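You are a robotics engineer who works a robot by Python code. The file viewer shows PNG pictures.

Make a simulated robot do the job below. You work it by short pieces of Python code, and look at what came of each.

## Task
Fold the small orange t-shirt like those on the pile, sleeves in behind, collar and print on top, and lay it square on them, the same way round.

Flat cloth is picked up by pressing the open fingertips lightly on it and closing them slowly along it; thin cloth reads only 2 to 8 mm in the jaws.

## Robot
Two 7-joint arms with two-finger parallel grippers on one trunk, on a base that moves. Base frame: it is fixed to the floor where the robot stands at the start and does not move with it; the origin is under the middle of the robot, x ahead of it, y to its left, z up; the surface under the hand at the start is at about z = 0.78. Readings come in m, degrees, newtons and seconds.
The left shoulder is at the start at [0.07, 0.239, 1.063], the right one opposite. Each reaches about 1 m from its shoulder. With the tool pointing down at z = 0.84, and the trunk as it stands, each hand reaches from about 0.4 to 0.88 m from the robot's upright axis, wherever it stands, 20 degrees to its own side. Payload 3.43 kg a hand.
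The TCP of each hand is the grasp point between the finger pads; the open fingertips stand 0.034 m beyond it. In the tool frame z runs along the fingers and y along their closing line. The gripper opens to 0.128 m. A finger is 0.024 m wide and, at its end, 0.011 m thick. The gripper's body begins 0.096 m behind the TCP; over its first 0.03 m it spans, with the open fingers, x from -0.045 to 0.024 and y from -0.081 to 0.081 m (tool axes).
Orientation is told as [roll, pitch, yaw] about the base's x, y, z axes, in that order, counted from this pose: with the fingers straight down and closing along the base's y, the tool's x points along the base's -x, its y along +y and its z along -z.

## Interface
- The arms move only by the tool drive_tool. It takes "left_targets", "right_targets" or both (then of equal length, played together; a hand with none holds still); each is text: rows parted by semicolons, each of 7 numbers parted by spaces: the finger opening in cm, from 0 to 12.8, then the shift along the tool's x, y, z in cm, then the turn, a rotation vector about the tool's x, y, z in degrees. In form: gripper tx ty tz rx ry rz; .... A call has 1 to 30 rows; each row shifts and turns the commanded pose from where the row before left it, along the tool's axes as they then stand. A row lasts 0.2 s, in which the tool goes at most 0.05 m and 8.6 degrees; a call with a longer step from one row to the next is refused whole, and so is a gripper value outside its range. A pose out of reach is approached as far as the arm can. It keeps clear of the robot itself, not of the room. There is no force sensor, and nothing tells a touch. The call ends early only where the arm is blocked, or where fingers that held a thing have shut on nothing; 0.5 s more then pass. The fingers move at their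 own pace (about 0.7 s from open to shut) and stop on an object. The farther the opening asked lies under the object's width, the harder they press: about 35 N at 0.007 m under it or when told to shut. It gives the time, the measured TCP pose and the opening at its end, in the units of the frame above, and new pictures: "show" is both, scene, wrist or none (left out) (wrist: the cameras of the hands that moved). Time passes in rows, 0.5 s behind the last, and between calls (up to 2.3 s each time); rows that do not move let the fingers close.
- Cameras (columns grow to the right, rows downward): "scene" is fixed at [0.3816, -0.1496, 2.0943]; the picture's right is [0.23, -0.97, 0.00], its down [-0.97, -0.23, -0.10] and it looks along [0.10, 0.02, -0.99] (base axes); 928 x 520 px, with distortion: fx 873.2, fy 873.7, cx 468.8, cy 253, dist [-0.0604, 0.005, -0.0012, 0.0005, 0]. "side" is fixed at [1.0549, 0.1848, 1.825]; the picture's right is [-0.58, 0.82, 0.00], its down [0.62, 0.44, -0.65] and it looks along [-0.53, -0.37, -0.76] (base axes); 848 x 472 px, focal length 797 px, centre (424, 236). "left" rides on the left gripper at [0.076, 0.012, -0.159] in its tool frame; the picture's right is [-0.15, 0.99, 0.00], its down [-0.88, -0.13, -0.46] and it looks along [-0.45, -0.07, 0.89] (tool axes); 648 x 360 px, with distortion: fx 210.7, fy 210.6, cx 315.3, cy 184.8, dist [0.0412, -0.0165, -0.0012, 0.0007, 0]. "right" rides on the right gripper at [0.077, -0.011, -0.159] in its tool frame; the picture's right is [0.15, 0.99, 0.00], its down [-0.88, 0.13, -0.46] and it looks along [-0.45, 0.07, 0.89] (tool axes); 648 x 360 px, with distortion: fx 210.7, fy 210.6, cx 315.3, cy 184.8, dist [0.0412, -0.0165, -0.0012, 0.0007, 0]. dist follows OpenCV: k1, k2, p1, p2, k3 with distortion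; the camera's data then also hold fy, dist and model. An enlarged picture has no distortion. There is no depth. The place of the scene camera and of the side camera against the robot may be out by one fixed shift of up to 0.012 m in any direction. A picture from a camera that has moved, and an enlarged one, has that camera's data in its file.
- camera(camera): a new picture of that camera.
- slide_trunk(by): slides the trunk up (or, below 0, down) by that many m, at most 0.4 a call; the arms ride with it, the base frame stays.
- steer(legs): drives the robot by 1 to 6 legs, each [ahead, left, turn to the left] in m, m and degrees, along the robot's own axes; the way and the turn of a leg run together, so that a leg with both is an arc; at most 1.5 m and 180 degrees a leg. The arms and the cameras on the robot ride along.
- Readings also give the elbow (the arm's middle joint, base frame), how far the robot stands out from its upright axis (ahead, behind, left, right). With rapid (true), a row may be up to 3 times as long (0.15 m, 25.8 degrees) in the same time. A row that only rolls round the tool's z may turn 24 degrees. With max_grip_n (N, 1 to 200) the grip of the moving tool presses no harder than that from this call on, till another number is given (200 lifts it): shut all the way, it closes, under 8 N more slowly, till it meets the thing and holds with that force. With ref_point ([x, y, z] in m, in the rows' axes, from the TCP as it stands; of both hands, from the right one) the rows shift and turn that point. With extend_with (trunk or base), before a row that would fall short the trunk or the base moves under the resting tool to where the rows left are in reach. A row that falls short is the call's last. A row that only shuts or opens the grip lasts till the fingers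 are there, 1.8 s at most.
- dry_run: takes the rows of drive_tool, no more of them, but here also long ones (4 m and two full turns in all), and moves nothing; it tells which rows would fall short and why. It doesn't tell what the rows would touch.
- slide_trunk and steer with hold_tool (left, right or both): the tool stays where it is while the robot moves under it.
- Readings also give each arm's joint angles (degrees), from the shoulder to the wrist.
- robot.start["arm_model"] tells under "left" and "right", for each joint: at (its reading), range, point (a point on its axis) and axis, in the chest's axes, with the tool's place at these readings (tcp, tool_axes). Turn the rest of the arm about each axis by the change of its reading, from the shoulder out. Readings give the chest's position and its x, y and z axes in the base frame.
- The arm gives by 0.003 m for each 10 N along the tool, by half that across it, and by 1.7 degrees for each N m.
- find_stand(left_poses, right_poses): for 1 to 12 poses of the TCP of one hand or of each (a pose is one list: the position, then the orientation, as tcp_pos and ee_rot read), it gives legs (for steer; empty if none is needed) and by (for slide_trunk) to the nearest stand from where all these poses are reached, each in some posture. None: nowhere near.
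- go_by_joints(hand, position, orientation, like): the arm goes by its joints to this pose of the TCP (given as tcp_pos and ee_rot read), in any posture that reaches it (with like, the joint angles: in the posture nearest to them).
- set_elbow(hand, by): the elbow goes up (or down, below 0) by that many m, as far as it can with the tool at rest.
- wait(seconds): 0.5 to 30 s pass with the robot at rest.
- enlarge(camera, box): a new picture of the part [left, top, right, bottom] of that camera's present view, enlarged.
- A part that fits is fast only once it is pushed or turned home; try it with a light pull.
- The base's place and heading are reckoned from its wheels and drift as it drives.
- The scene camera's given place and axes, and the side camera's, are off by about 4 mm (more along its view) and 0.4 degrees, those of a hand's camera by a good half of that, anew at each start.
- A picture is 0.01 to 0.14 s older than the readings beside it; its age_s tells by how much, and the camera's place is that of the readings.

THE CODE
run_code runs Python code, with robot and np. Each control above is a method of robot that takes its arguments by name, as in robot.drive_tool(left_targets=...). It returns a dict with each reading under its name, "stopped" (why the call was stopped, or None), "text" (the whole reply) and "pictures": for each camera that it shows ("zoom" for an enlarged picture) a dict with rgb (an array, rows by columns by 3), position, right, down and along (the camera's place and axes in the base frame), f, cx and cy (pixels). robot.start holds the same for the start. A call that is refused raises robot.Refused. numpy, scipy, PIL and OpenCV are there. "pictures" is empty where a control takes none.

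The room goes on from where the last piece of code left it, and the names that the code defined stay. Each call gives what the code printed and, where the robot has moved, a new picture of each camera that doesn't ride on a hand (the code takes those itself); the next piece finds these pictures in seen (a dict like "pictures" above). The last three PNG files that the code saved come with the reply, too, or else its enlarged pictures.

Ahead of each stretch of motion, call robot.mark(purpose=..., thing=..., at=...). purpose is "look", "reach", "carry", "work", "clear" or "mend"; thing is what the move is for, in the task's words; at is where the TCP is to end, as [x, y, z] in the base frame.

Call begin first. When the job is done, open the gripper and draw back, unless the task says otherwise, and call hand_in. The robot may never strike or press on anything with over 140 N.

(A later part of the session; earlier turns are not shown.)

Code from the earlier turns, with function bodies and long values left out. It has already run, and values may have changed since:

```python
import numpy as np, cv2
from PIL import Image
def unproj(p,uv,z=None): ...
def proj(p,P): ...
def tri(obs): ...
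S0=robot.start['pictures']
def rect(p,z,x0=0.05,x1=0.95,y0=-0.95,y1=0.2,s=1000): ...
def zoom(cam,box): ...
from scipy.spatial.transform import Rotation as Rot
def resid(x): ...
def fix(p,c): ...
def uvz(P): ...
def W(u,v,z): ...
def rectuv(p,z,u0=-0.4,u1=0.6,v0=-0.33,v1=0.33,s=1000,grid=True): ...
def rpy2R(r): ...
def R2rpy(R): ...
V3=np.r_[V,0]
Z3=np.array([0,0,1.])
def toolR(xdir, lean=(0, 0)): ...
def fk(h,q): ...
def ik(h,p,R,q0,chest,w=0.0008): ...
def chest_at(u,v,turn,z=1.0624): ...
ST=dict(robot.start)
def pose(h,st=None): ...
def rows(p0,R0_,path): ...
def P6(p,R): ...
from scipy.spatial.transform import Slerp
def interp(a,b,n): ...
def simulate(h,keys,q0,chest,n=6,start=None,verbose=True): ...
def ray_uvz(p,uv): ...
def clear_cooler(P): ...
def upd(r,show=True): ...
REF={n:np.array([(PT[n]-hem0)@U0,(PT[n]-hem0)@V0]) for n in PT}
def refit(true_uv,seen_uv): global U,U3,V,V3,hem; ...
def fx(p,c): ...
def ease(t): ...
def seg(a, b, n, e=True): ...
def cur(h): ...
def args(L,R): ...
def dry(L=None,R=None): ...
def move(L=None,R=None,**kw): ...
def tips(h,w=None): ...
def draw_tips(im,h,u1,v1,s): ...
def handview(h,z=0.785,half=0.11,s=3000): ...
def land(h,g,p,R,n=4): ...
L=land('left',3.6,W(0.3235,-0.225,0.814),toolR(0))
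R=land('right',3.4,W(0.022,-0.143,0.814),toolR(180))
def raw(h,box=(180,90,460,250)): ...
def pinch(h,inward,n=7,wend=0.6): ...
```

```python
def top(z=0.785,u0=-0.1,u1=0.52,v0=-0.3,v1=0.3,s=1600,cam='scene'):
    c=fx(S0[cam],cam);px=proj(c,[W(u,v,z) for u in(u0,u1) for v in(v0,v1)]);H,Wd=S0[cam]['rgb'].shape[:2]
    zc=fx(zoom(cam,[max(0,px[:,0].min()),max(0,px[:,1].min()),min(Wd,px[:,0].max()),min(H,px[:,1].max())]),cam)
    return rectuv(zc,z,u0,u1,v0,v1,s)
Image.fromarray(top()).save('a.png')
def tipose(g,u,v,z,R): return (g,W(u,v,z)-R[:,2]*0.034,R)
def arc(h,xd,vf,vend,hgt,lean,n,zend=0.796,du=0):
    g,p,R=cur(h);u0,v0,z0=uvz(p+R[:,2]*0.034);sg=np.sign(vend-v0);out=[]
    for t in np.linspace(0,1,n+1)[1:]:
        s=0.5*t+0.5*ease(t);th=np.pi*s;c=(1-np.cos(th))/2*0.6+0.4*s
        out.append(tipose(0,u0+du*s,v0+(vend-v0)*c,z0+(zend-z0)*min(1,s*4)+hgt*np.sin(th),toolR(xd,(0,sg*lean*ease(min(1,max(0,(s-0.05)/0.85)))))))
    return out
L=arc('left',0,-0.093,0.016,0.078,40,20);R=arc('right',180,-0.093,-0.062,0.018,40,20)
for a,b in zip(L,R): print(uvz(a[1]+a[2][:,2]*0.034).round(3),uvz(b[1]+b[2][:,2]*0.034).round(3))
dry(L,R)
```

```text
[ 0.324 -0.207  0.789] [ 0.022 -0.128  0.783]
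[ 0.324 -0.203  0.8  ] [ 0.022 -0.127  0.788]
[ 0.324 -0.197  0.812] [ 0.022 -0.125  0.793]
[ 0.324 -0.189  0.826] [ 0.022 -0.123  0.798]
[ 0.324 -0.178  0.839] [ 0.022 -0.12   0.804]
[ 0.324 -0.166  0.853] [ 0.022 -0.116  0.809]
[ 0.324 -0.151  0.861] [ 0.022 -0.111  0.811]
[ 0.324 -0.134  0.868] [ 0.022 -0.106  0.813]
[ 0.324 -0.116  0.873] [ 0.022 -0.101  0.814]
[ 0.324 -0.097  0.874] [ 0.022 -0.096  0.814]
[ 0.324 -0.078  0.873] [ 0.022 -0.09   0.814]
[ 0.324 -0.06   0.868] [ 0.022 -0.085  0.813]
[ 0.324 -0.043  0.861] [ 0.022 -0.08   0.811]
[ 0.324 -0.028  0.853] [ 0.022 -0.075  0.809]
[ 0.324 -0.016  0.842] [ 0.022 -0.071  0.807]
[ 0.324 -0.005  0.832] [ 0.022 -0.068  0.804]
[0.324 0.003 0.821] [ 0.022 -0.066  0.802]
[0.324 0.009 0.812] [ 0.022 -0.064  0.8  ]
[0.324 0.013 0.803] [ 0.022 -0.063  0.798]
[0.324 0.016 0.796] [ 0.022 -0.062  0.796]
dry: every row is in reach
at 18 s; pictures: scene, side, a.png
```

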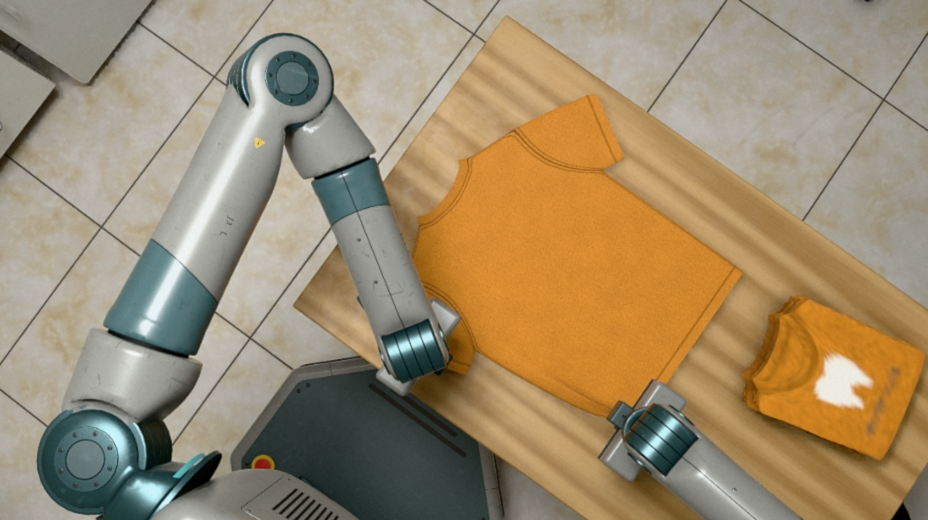

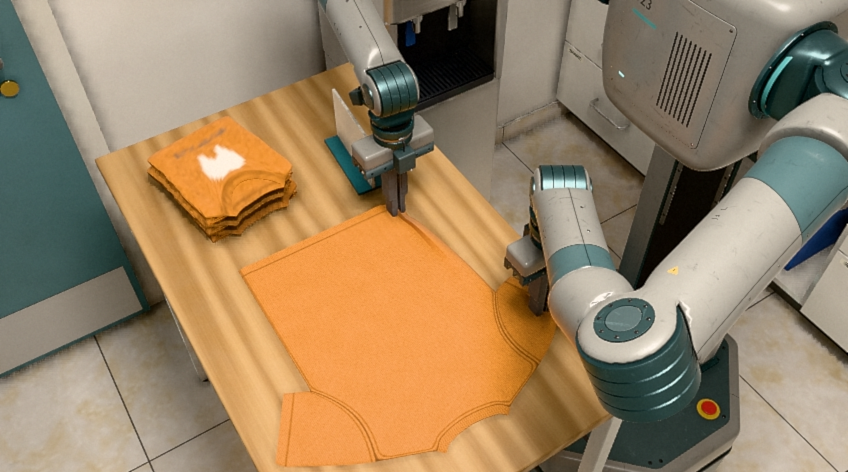

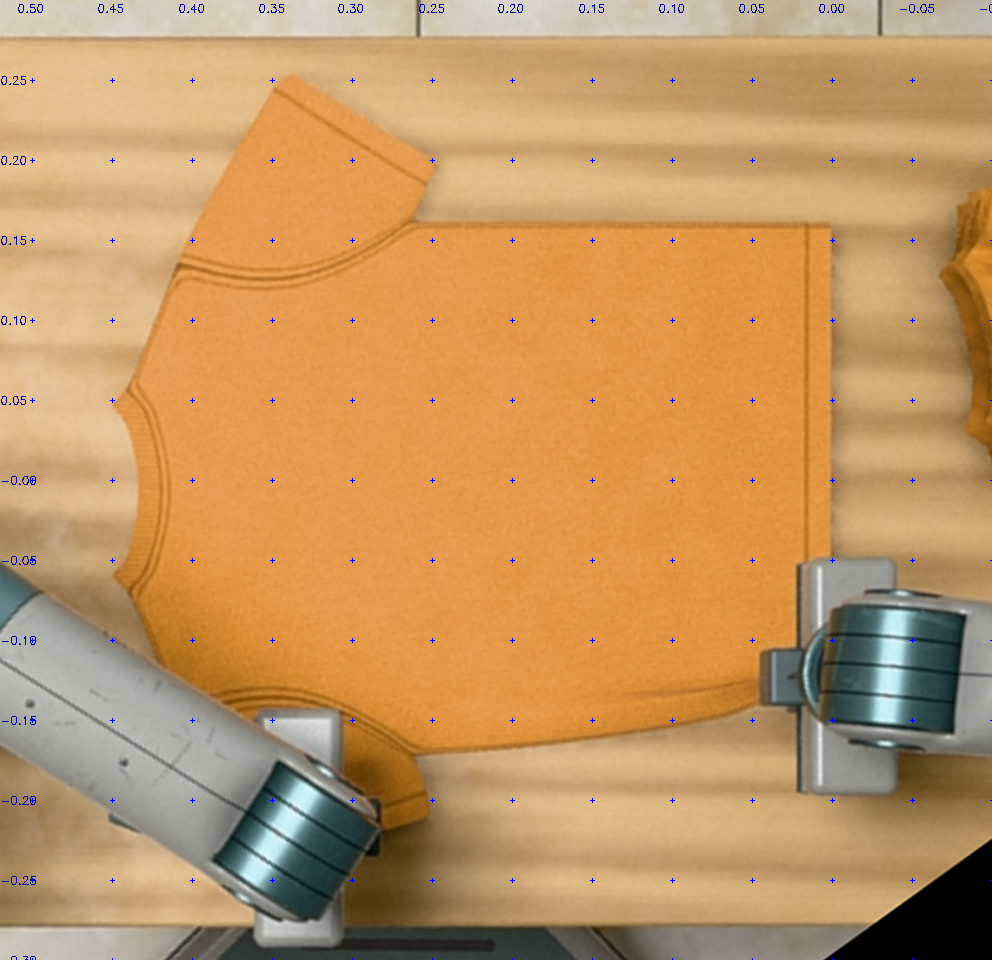

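```python
r=move(L[:11],R[:11])
Image.fromarray(np.hstack([raw('left',(140,40,500,260)),raw('right',(140,40,500,260))])).save('a.png')
Image.fromarray(zoom('side',[280,150,620,440])['rgb']).save('b.png')
```

```text
stopped: None t 21.0
left uvz [ 0.3248 -0.065   0.9041] rot [-26.2, 0.0, -113.2] w 0.0038 q [91.7, 21.9, -105.6, 98.7, 114.9, -82.0, -18.1] elb [ 0.64 -0.07  1.21]
right uvz [ 0.0232 -0.0758  0.8448] rot [25.8, 0.1, 66.9] w 0.0034 q [88.3, 42.4, -110.4, 104.3, 105.9, -82.6, -32.7] elb [-0.24 -0.15  1.18]
left meas-cmd mm (u,v,z) [ 1.3 -1.8  1.1] deg 0.16
right meas-cmd mm (u,v,z) [ 1.2 -0.8  0.6] deg 0.30
at 22 s; pictures: scene, side, a.png, b.png
```

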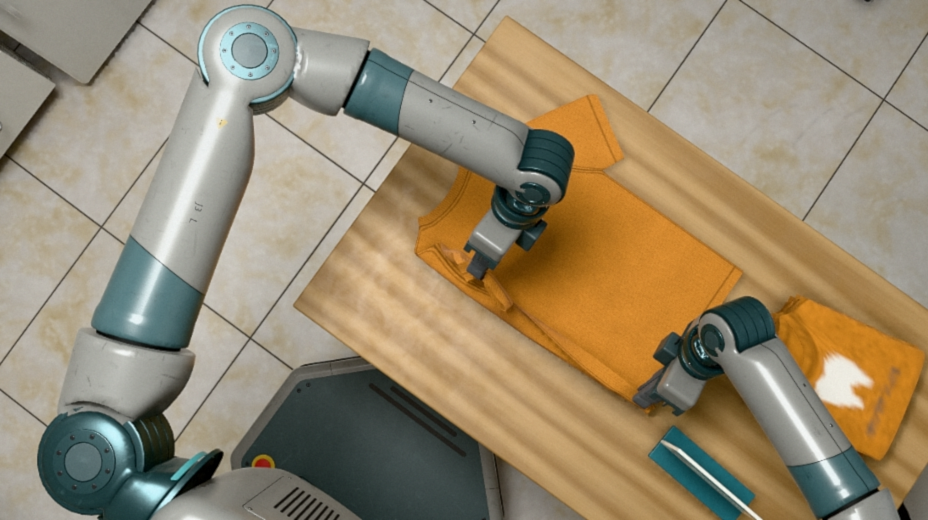

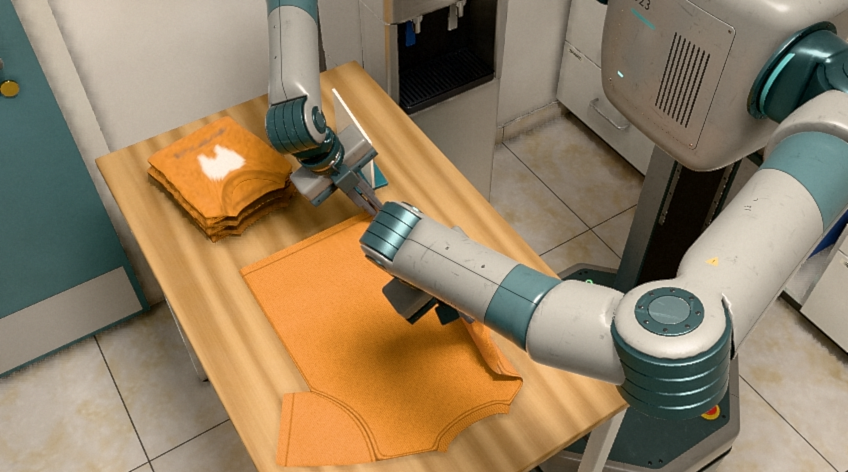

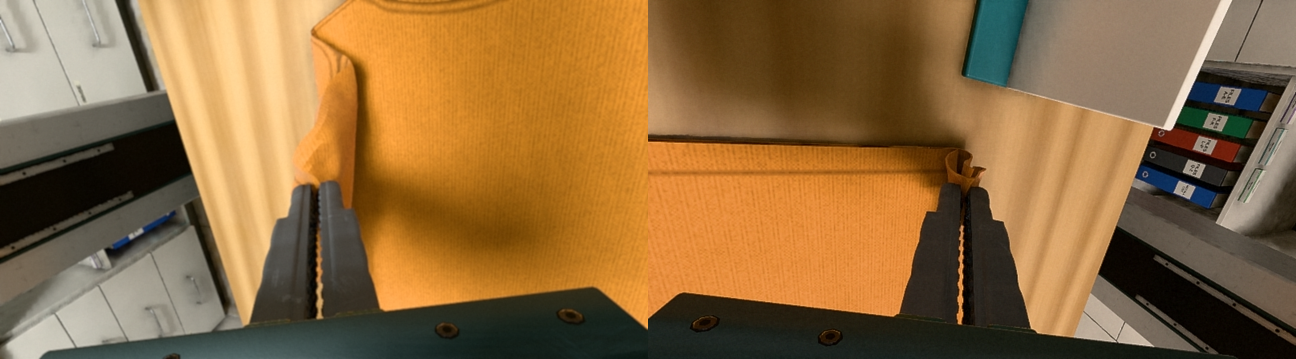

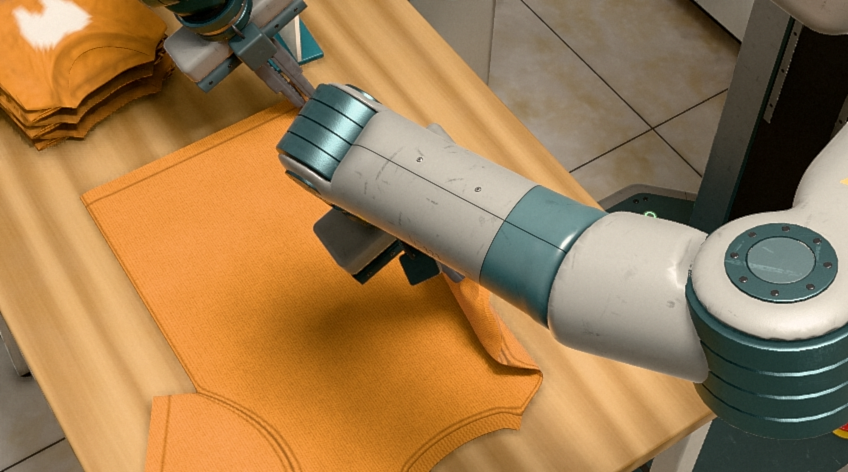

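```python
r=move(L[11:],R[11:])
Image.fromarray(np.hstack([raw('left',(140,40,500,260)),raw('right',(140,40,500,260))])).save('a.png')
Image.fromarray(top(0.788,-0.08,0.5,-0.2,0.28,1900)).save('b.png')
```

```text
stopped: None t 24.0
left uvz [0.3247 0.0372 0.8222] rot [-40.0, -0.1, -113.0] w 0.0038 q [79.9, 8.0, -105.7, 52.7, 120.3, -98.9, -46.5] elb [ 0.53 -0.06  1.12]
right uvz [ 0.0224 -0.0397  0.8224] rot [39.9, 0.1, 66.8] w 0.0034 q [82.9, 34.0, -109.5, 82.3, 116.0, -93.8, -45.8] elb [-0.19 -0.12  1.15]
left meas-cmd mm (u,v,z) [ 1.2 -0.7  0.2] deg 0.14
right meas-cmd mm (u,v,z) [0.4 0.5 0.4] deg 0.17
at 24 s; pictures: scene, side, a.png, b.png
```

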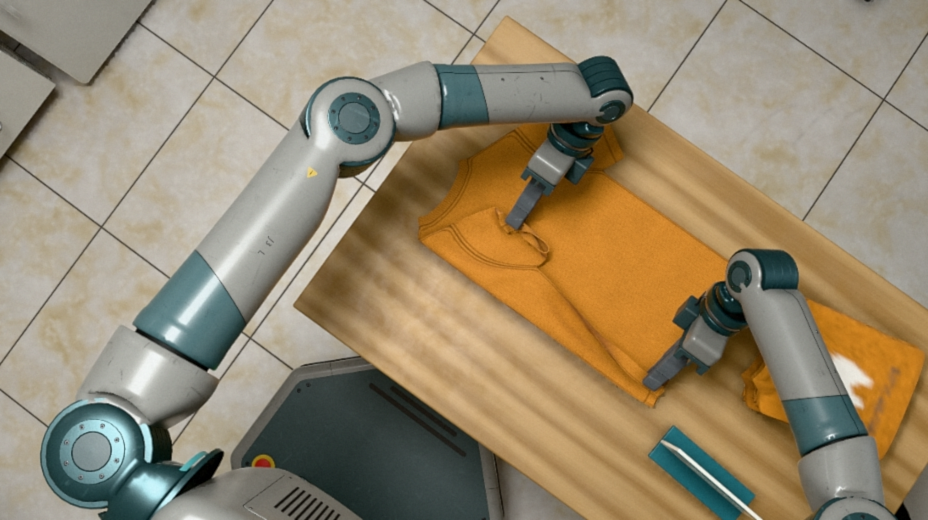

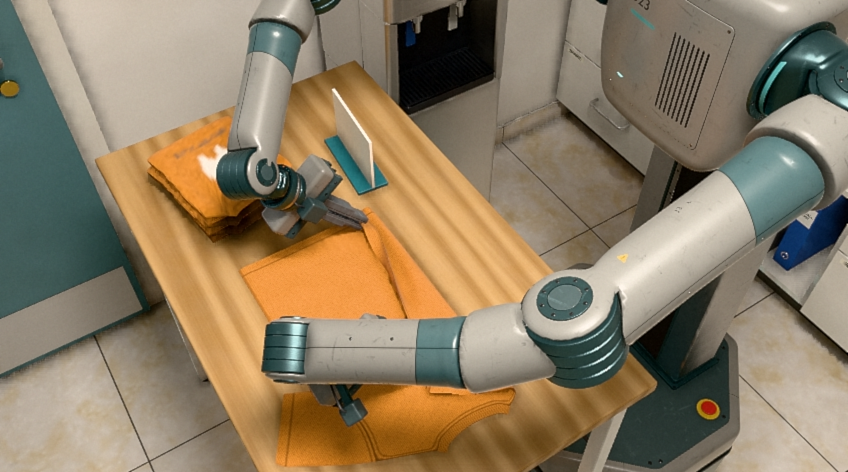

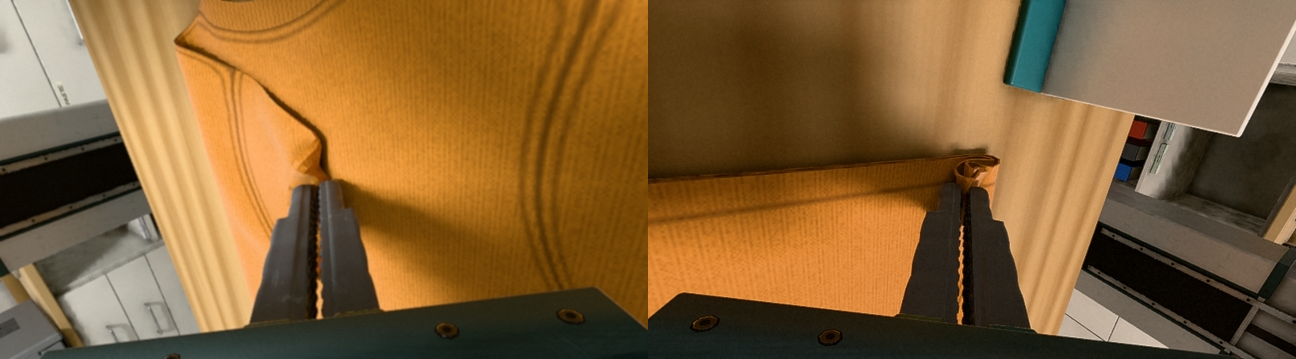

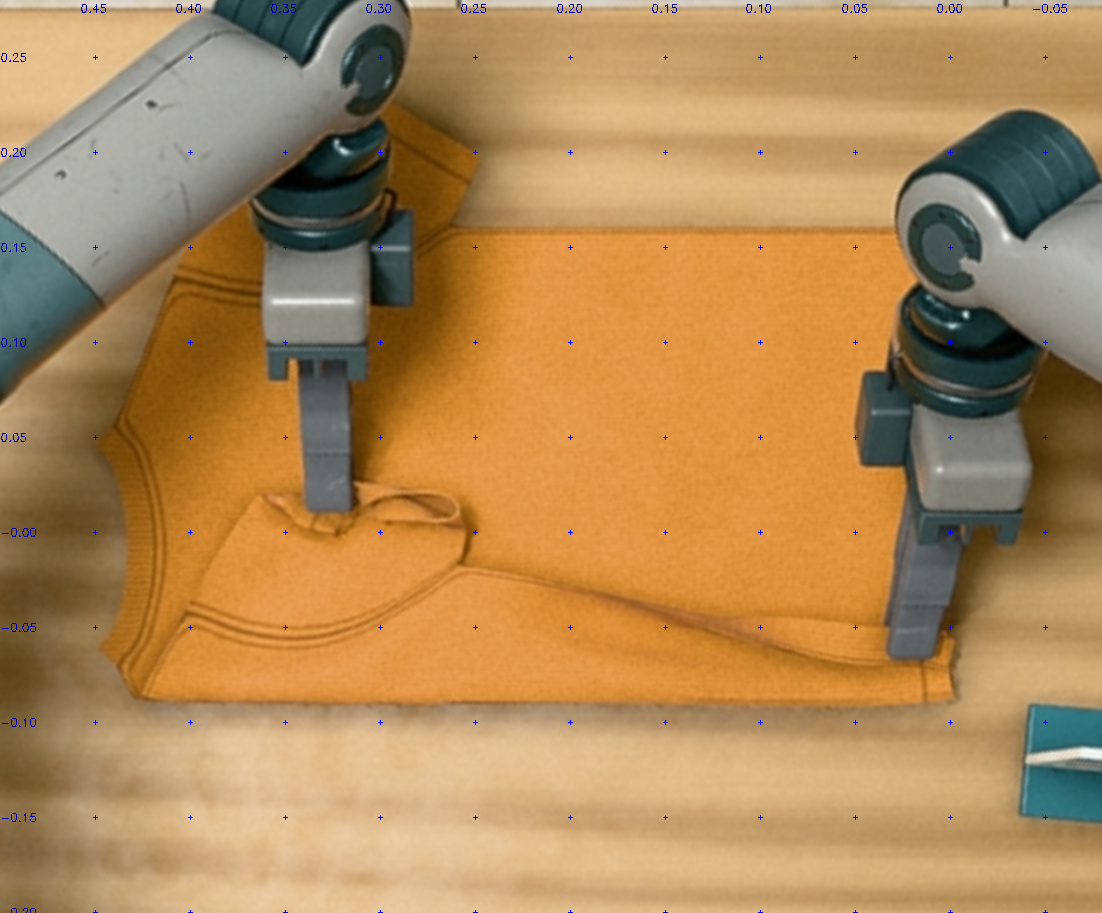

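```python
def release(h,dirv,g=2.6,fwd=0.045,rise=0.008,n=4):
    g0,p,R=cur(h);y=R[:,1]*np.sign(R[2,1])   # toward the upper finger
    out=[(gg,p+y*(gg-0.4)/200,R) for gg in (1.3,2.0,g)]
    a=out[-1];out+=seg(a,(g,a[1]+dirv*fwd+Z3*rise,R),n,False)
    return out
def bez(a,c,b,n):
    sl=Slerp([0,1],Rot.from_matrix([a[2],b[2]]));out=[]
    for t in np.linspace(0,1,n+1)[1:]:
        s=0.5*t+0.5*ease(t);out.append((a[0]+(b[0]-a[0])*s,(1-s)**2*a[1]+2*s*(1-s)*c+s*s*b[1],sl(s).as_matrix()))
    return out
L=release('left',V3);R=release('right',V3)
L+=bez(L[-1],W(0.3235,0.14,0.90),(3.6,W(0.3235,0.219,0.865),toolR(0)),9)
R+=bez(R[-1],W(0.022,0.06,0.90),(3.2,W(0.022,0.139,0.865),toolR(180)),9)
robot.mark(purpose='reach',thing='small orange t-shirt, far hem corner and far sleeve',at=[float(x) for x in W(0.022,0.139,0.815)])
if 'every row' in dry(L,R):
    r=move(L,R)
    Image.fromarray(np.hstack([handview('left'),handview('right')])).save('a.png')
    Image.fromarray(top(0.788,-0.08,0.5,-0.2,0.28,1900)).save('b.png')
```

```text
dry: every row is in reach
stopped: None t 28.6
left uvz [0.3244 0.2179 0.865 ] rot [-0.2, -0.2, -113.2] w 0.0357 q [89.1, 6.5, -108.8, 49.6, 101.9, -74.9, -48.0] elb [ 0.52 -0.05  1.18]
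right uvz [0.022  0.1387 0.8647] rot [0.2, 0.1, 67.2] w 0.0327 q [91.0, 34.0, -107.5, 81.5, 93.2, -73.4, -43.8] elb [-0.19 -0.11  1.2 ]
left meas-cmd mm (u,v,z) [ 0.9 -1.1  0. ] deg 0.30
right meas-cmd mm (u,v,z) [ 0.  -0.3 -0.3] deg 0.37
at 29 s; pictures: scene, side, a.png, b.png
```

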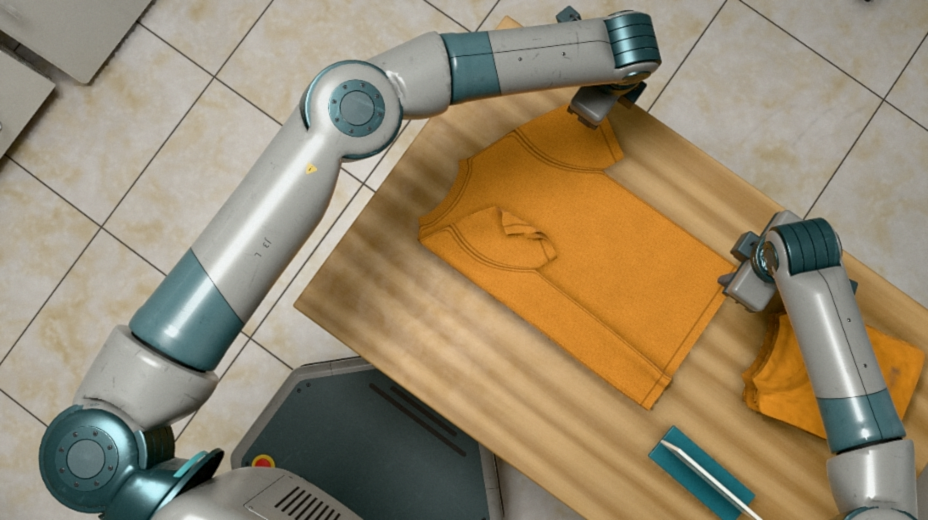

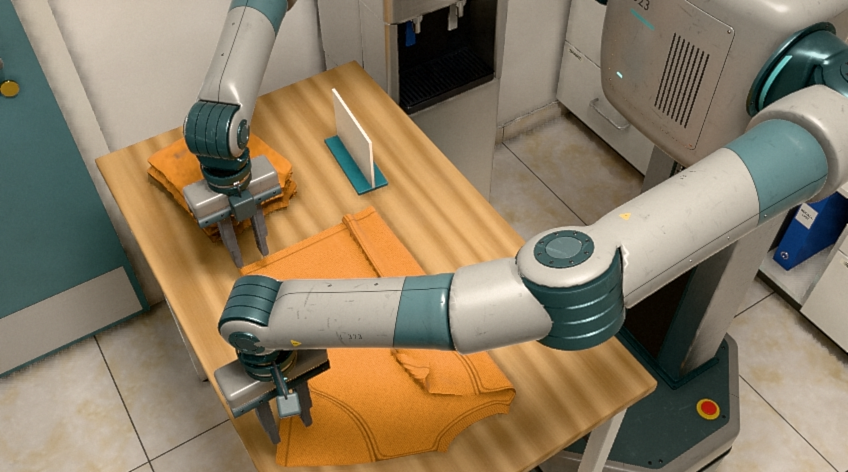

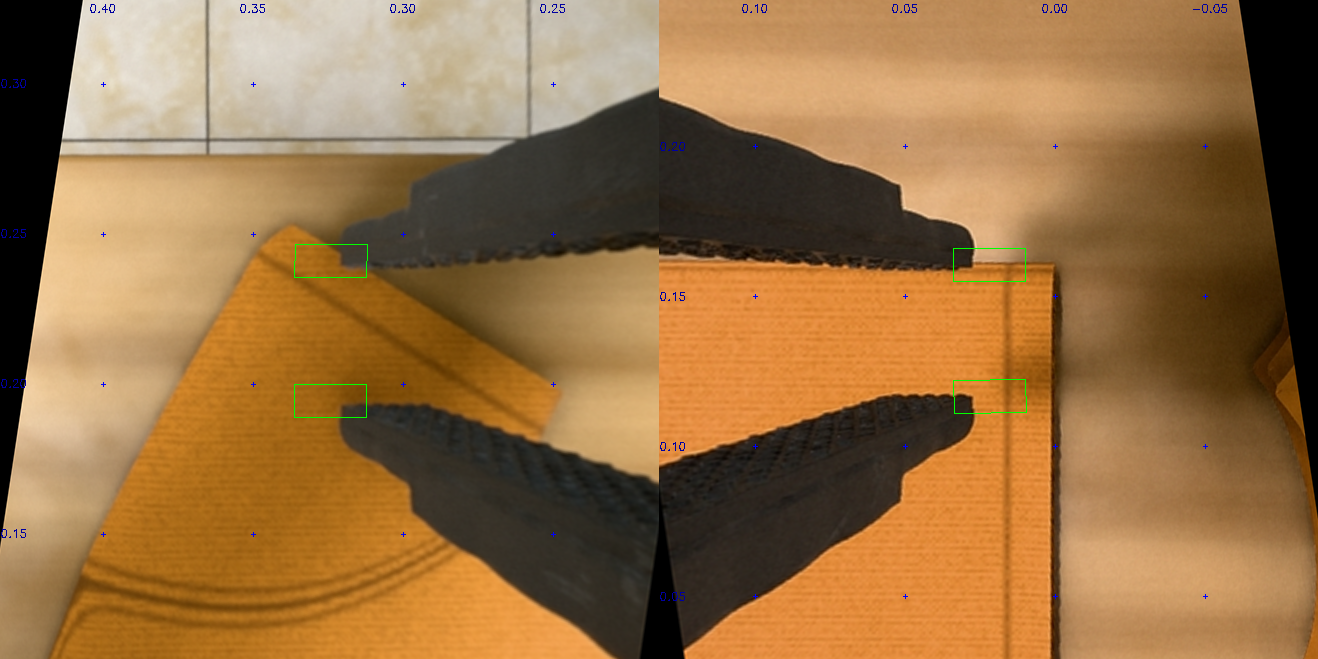

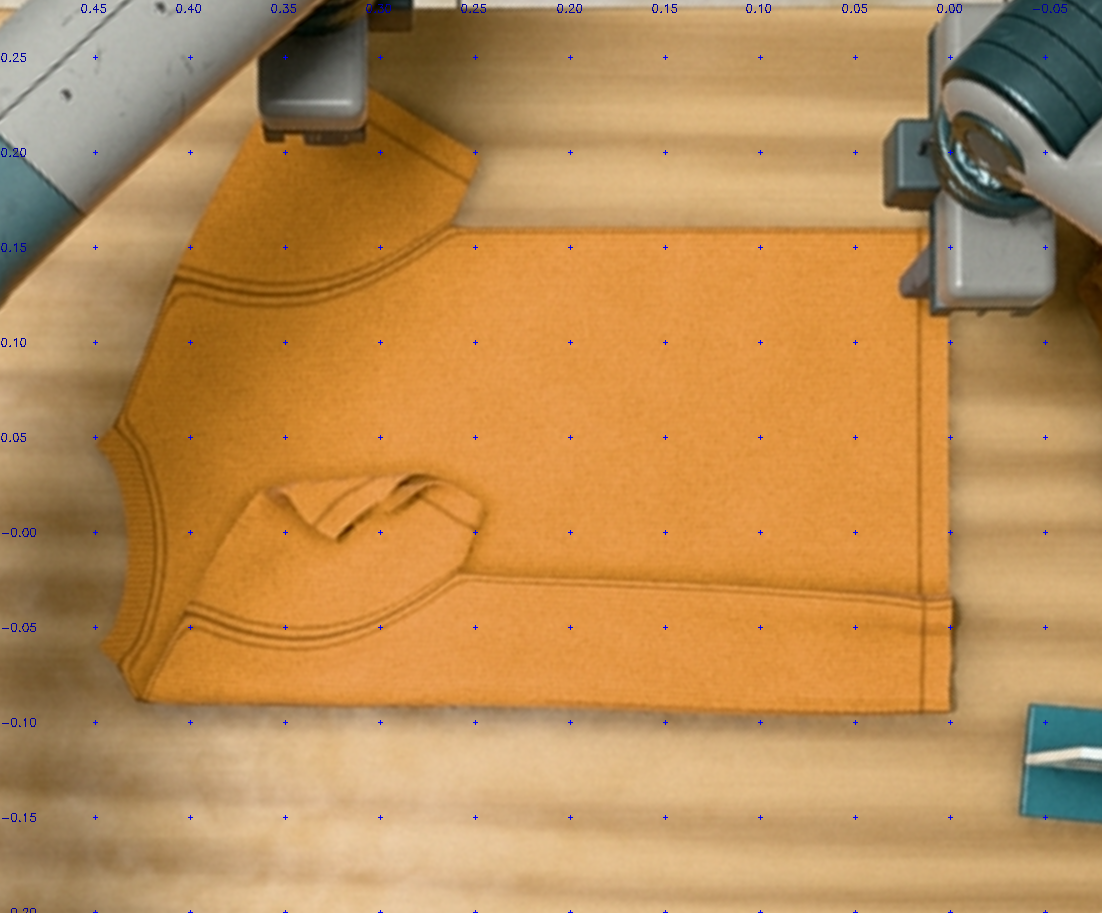

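```python
L=land('left',3.3,W(0.3245,0.2225,0.8145),toolR(0),3);R=land('right',3.2,W(0.021,0.139,0.8145),toolR(180),3)
r=move(L,R)
robot.mark(purpose='work',thing='small orange t-shirt: pinch the far side and fold it in',at=[float(x) for x in W(0.022,0.03,0.825)])
r=move(pinch('left',-V3),pinch('right',-V3))
Image.fromarray(np.hstack([raw('left'),raw('right')])).save('a.png')
Image.fromarray(top(0.788,-0.08,0.5,-0.2,0.28,1900)).save('b.png')
```

```text
stopped: None t 30.5
left uvz [0.3256 0.2214 0.8168] rot [-0.2, -0.2, -113.2] w 0.0327 q [85.0, 4.2, -110.4, 43.6, 102.0, -72.0, -51.2] elb [ 0.5  -0.05  1.15]
right uvz [0.0209 0.1384 0.8163] rot [0.2, -0.1, 66.8] w 0.0315 q [87.2, 32.9, -109.0, 78.7, 91.7, -69.3, -44.4] elb [-0.18 -0.11  1.17]
left meas-cmd mm (u,v,z) [ 1.1 -1.1  2.3] deg 0.30
right meas-cmd mm (u,v,z) [-0.1 -0.6  1.8] deg 0.25
stopped: None t 32.5
left uvz [0.3255 0.2084 0.8169] rot [0.1, -0.4, -113.1] w 0.0027 q [85.8, 6.7, -110.7, 50.4, 100.7, -70.6, -46.8] elb [ 0.52 -0.05  1.16]
right uvz [0.021  0.1264 0.8164] rot [0.0, -0.1, 66.9] w 0.0042 q [87.4, 34.2, -109.1, 82.1, 90.5, -69.1, -42.3] elb [-0.19 -0.12  1.17]
left meas-cmd mm (u,v,z) [ 1.  -0.6  2.4] deg 0.41
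right meas-cmd mm (u,v,z) [0.  0.4 1.9] deg 0.10
at 32 s; pictures: scene, side, a.png, b.png
```

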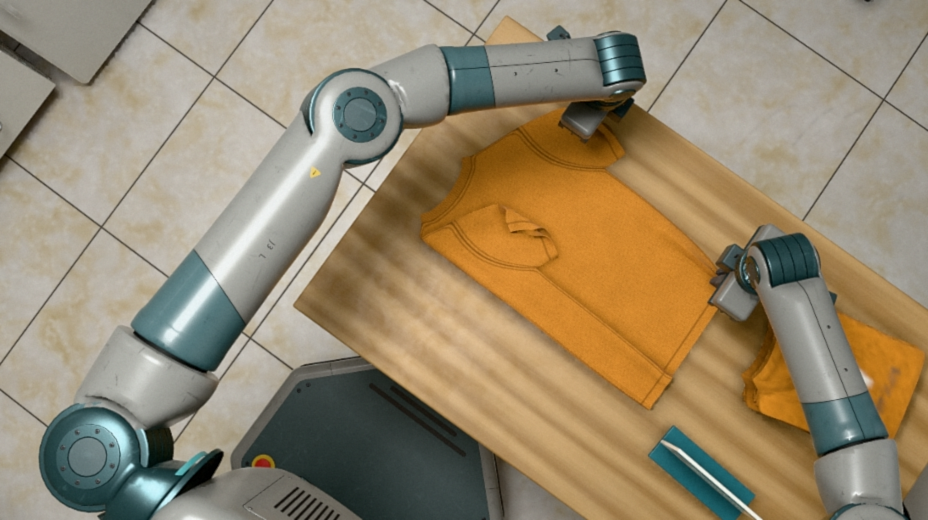

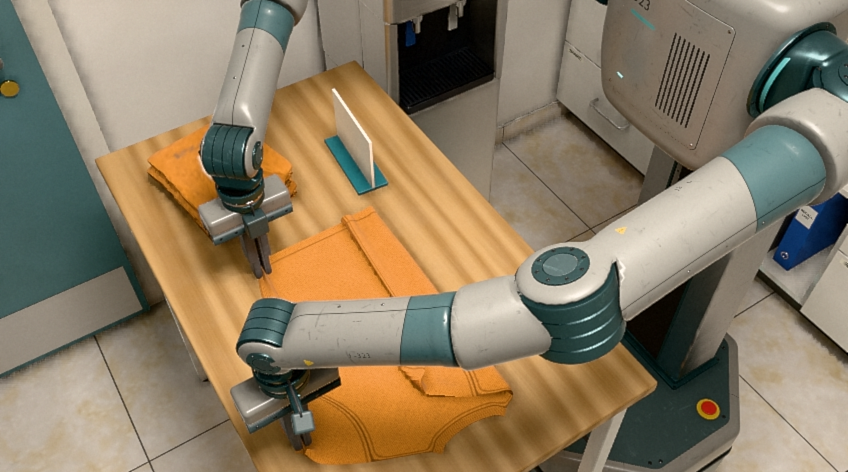

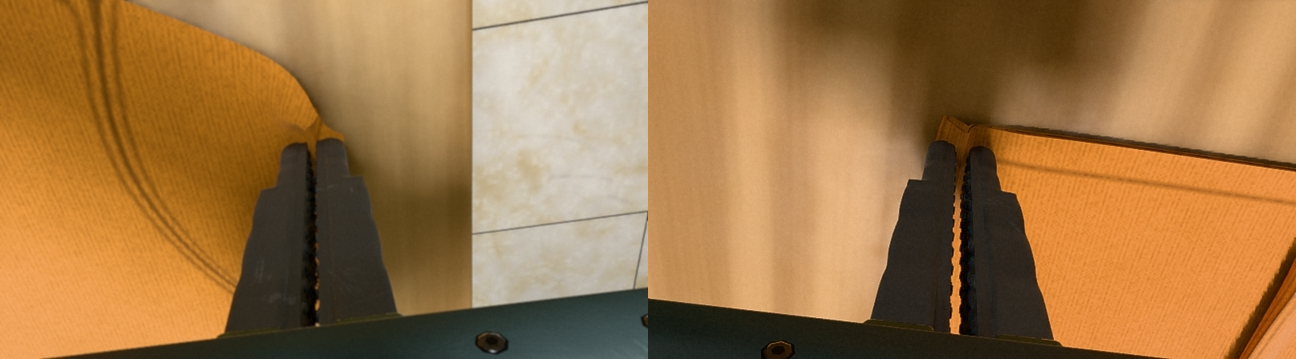

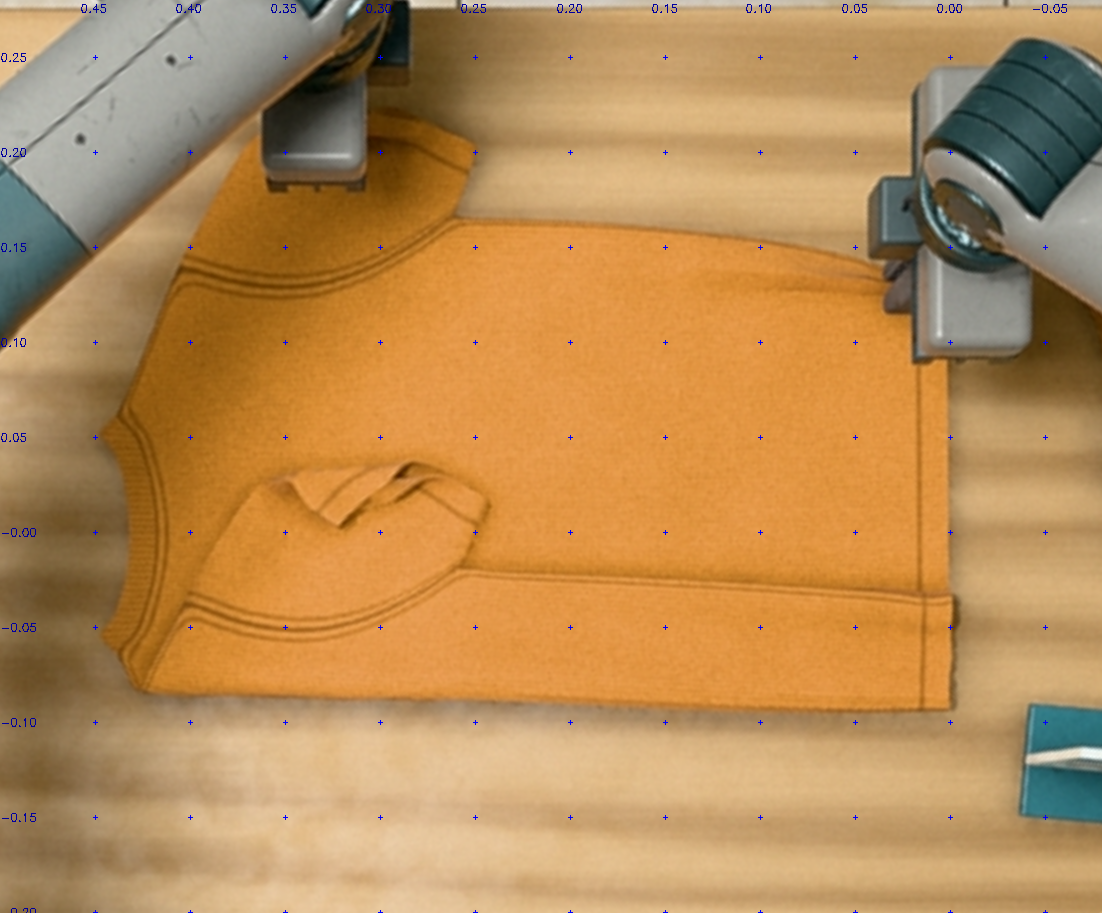

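```python
L=arc('left',0,0.085,-0.019,0.078,40,20,zend=0.802);R=arc('right',180,0.079,0.038,0.024,40,20)
if 'every row' in dry(L,R):
    r=move(L,R)
    Image.fromarray(np.hstack([raw('left',(140,40,500,260)),raw('right',(140,40,500,260))])).save('a.png')
    Image.fromarray(top(0.788,-0.08,0.5,-0.2,0.2,1900)).save('b.png')
```

```text
dry: every row is in reach
stopped: None t 37.5
left uvz [ 0.3257 -0.0422  0.8288] rot [39.8, -0.1, -113.2] w 0.0023 q [89.7, 14.4, -127.8, 131.1, 30.3, -88.0, 42.6] elb [ 0.59 -0.06  1.18]
right uvz [0.0208 0.0158 0.8215] rot [-40.0, 0.0, 66.9] w 0.0034 q [79.5, 50.4, -114.7, 129.1, 20.0, -71.4, 9.4] elb [-0.28 -0.2   1.14]
left meas-cmd mm (u,v,z) [ 1.2 -1.3  0.8] deg 0.25
right meas-cmd mm (u,v,z) [-0.2 -0.3 -0.5] deg 0.00
at 37 s; pictures: scene, side, a.png, b.png
```

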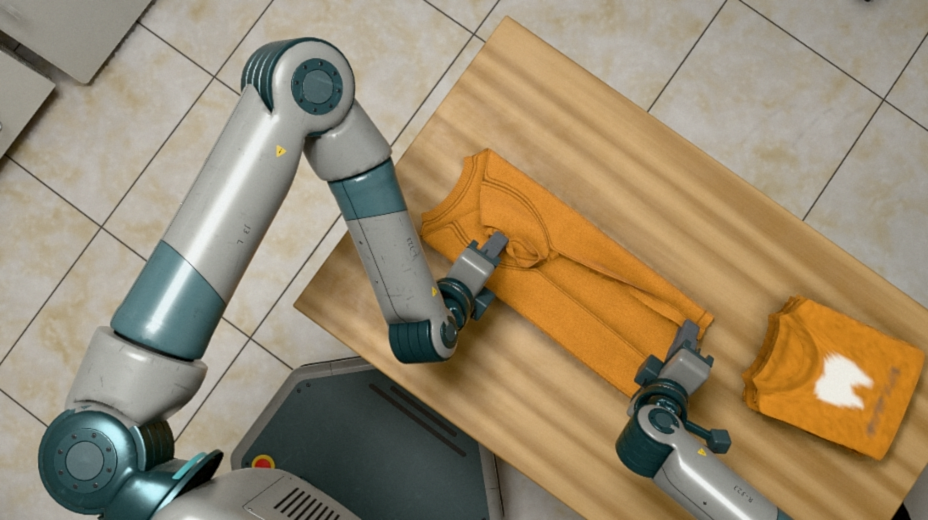

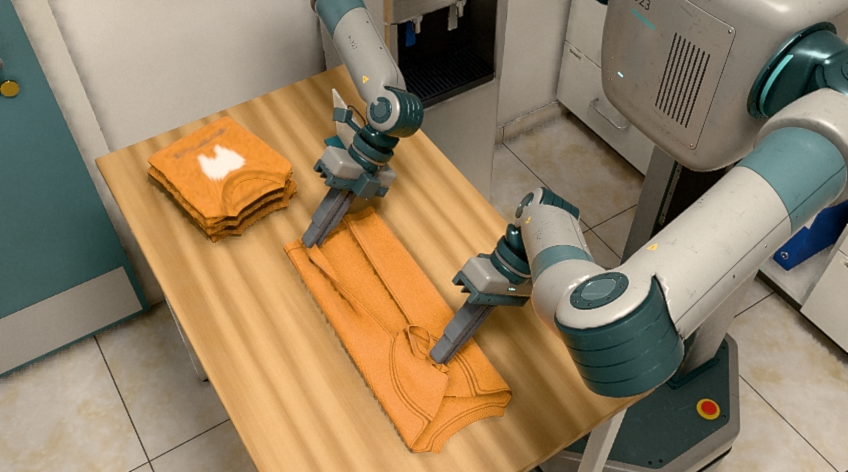

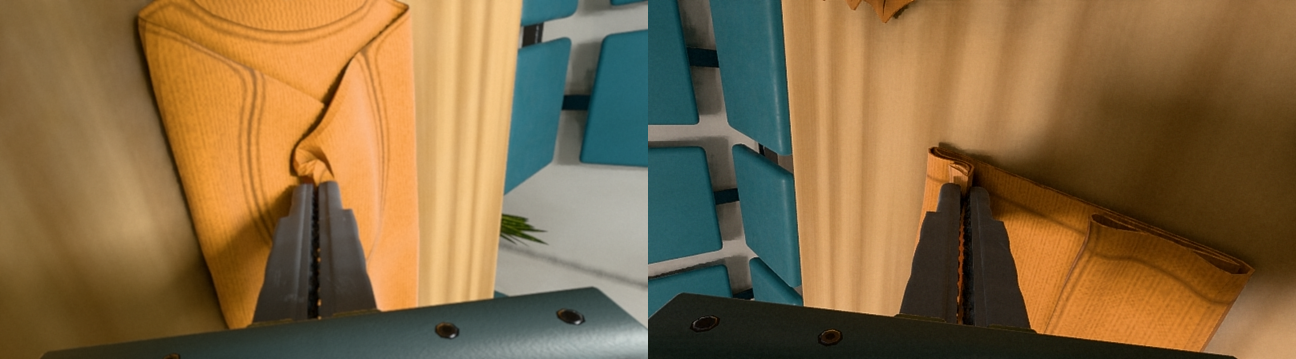

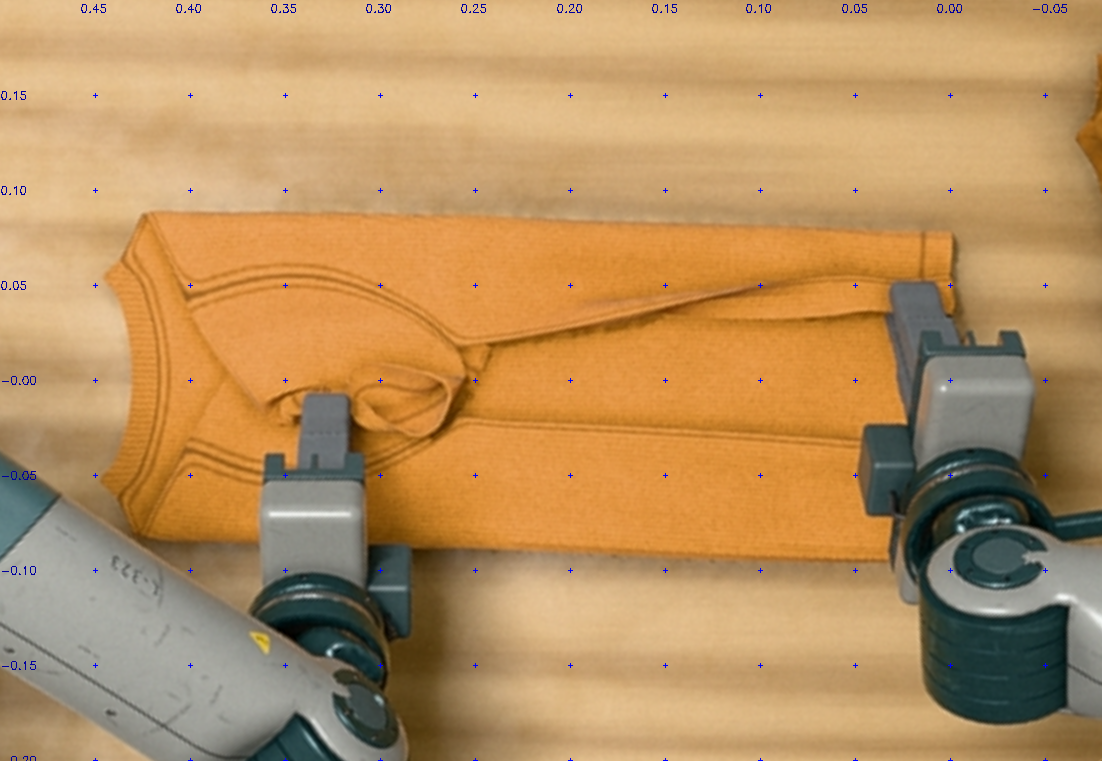

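```python
def K(g,u,v,z,xd,lean=(0,0)): return tipose(g,u,v,z,toolR(xd,lean))
Lr=release('left',-V3,rise=0.012)[-1:];Rr=release('right',-V3,rise=0.016)[-1:]
for name,(vl,xl,vr,xr) in {'X leftfar':(0.066,90,-0.078,-90),'Y leftnear':(-0.078,-90,0.066,90)}.items():
  for lf,ln in((0,0),(10,0),(20,0),(10,10)):
    ll=(lf if vl>0 else -ln);lr=(lf if vr>0 else -ln)
    L=Lr+[K(3,0.2,vl,0.86,xl/2,(0,ll)),K(3,0.02,vl,0.84,xl,(0,ll)),K(3,0.02,vl,0.785,xl,(0,ll)),K(0,0.24,vl,0.95,xl,(10,ll)),K(0,0.43,vl,0.805,xl,(20,ll)),K(0,0.26,vl,0.80,xl,(0,ll))]
    R=Rr+[K(3,0.02,vr,0.86,180-xr/2,(0,lr)),K(3,0.02,vr,0.84,xr,(0,lr)),K(3,0.02,vr,0.785,xr,(0,lr)),K(0,0.24,vr,0.95,xr,(10,lr)),K(0,0.43,vr,0.805,xr,(20,lr)),K(0,0.26,vr,0.80,xr,(0,lr))]
    print(name,lf,ln);dry(L,R)
Image.fromarray(zoom('side',[180,160,310,250])['rgb']).save('a.png')
```

```text
X leftfar 0 0
dry: every row is in reach
X leftfar 10 0
dry: left hand would fall short: row 3, 4 (row 3: joint 2 at its end (1 is at the shoulder); short by 0.024 m and 6.0 degrees; another posture of the arm reaches the last pose; with extend_with the robot looks for a place from which the rows are in reach)
X leftfar 20 0
dry: left hand would fall short: row 3, 4, 5 (row 3: joint 2 at its end (1 is at the shoulder); short by 0.07 m and 17.0 degrees; another posture of the arm reaches the last pose; with extend_with the robot looks for a place from which the rows are in reach)
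X leftfar 10 10
dry: left hand would fall short: row 3, 4 (row 3: joint 2 at its end (1 is at the shoulder); short by 0.024 m and 6.0 degrees; another posture of the arm reaches the last pose; with extend_with the robot looks for a place from which the rows are in reach)
Y leftnear 0 0
dry: right hand would fall short: row 6 (row 6: joint 2 at its end (1 is at the shoulder); short by 0.013 m and 1.0 degrees; another posture of the arm reaches the last pose; with extend_with the robot looks for a place from which the rows are in reach)
Y leftnear 10 0
dry: right hand would fall short: row 6 (row 6: joint 2 at its end (1 is at the shoulder); short by 0.046 m and 2.0 degrees; another posture of the arm reaches the last pose; with extend_with the robot looks for a place from which the rows are in reach)
Y leftnear 20 0
dry: right hand would fall short: row 6, 7 (row 6: joint 2 at its end (1 is at the shoulder); short by 0.086 m and 4.0 degrees; another posture of the arm reaches the last pose; with extend_with the robot looks for a place from which the rows are in reach)
Y leftnear 10 10
dry: right hand would fall short: row 6 (row 6: joint 2 at its end (1 is at the shoulder); short by 0.046 m and 2.0 degrees; another posture of the arm reaches the last pose; with extend_with the robot looks for a place from which the rows are in reach)
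at 37 s; pictures: scene, side, a.png
```

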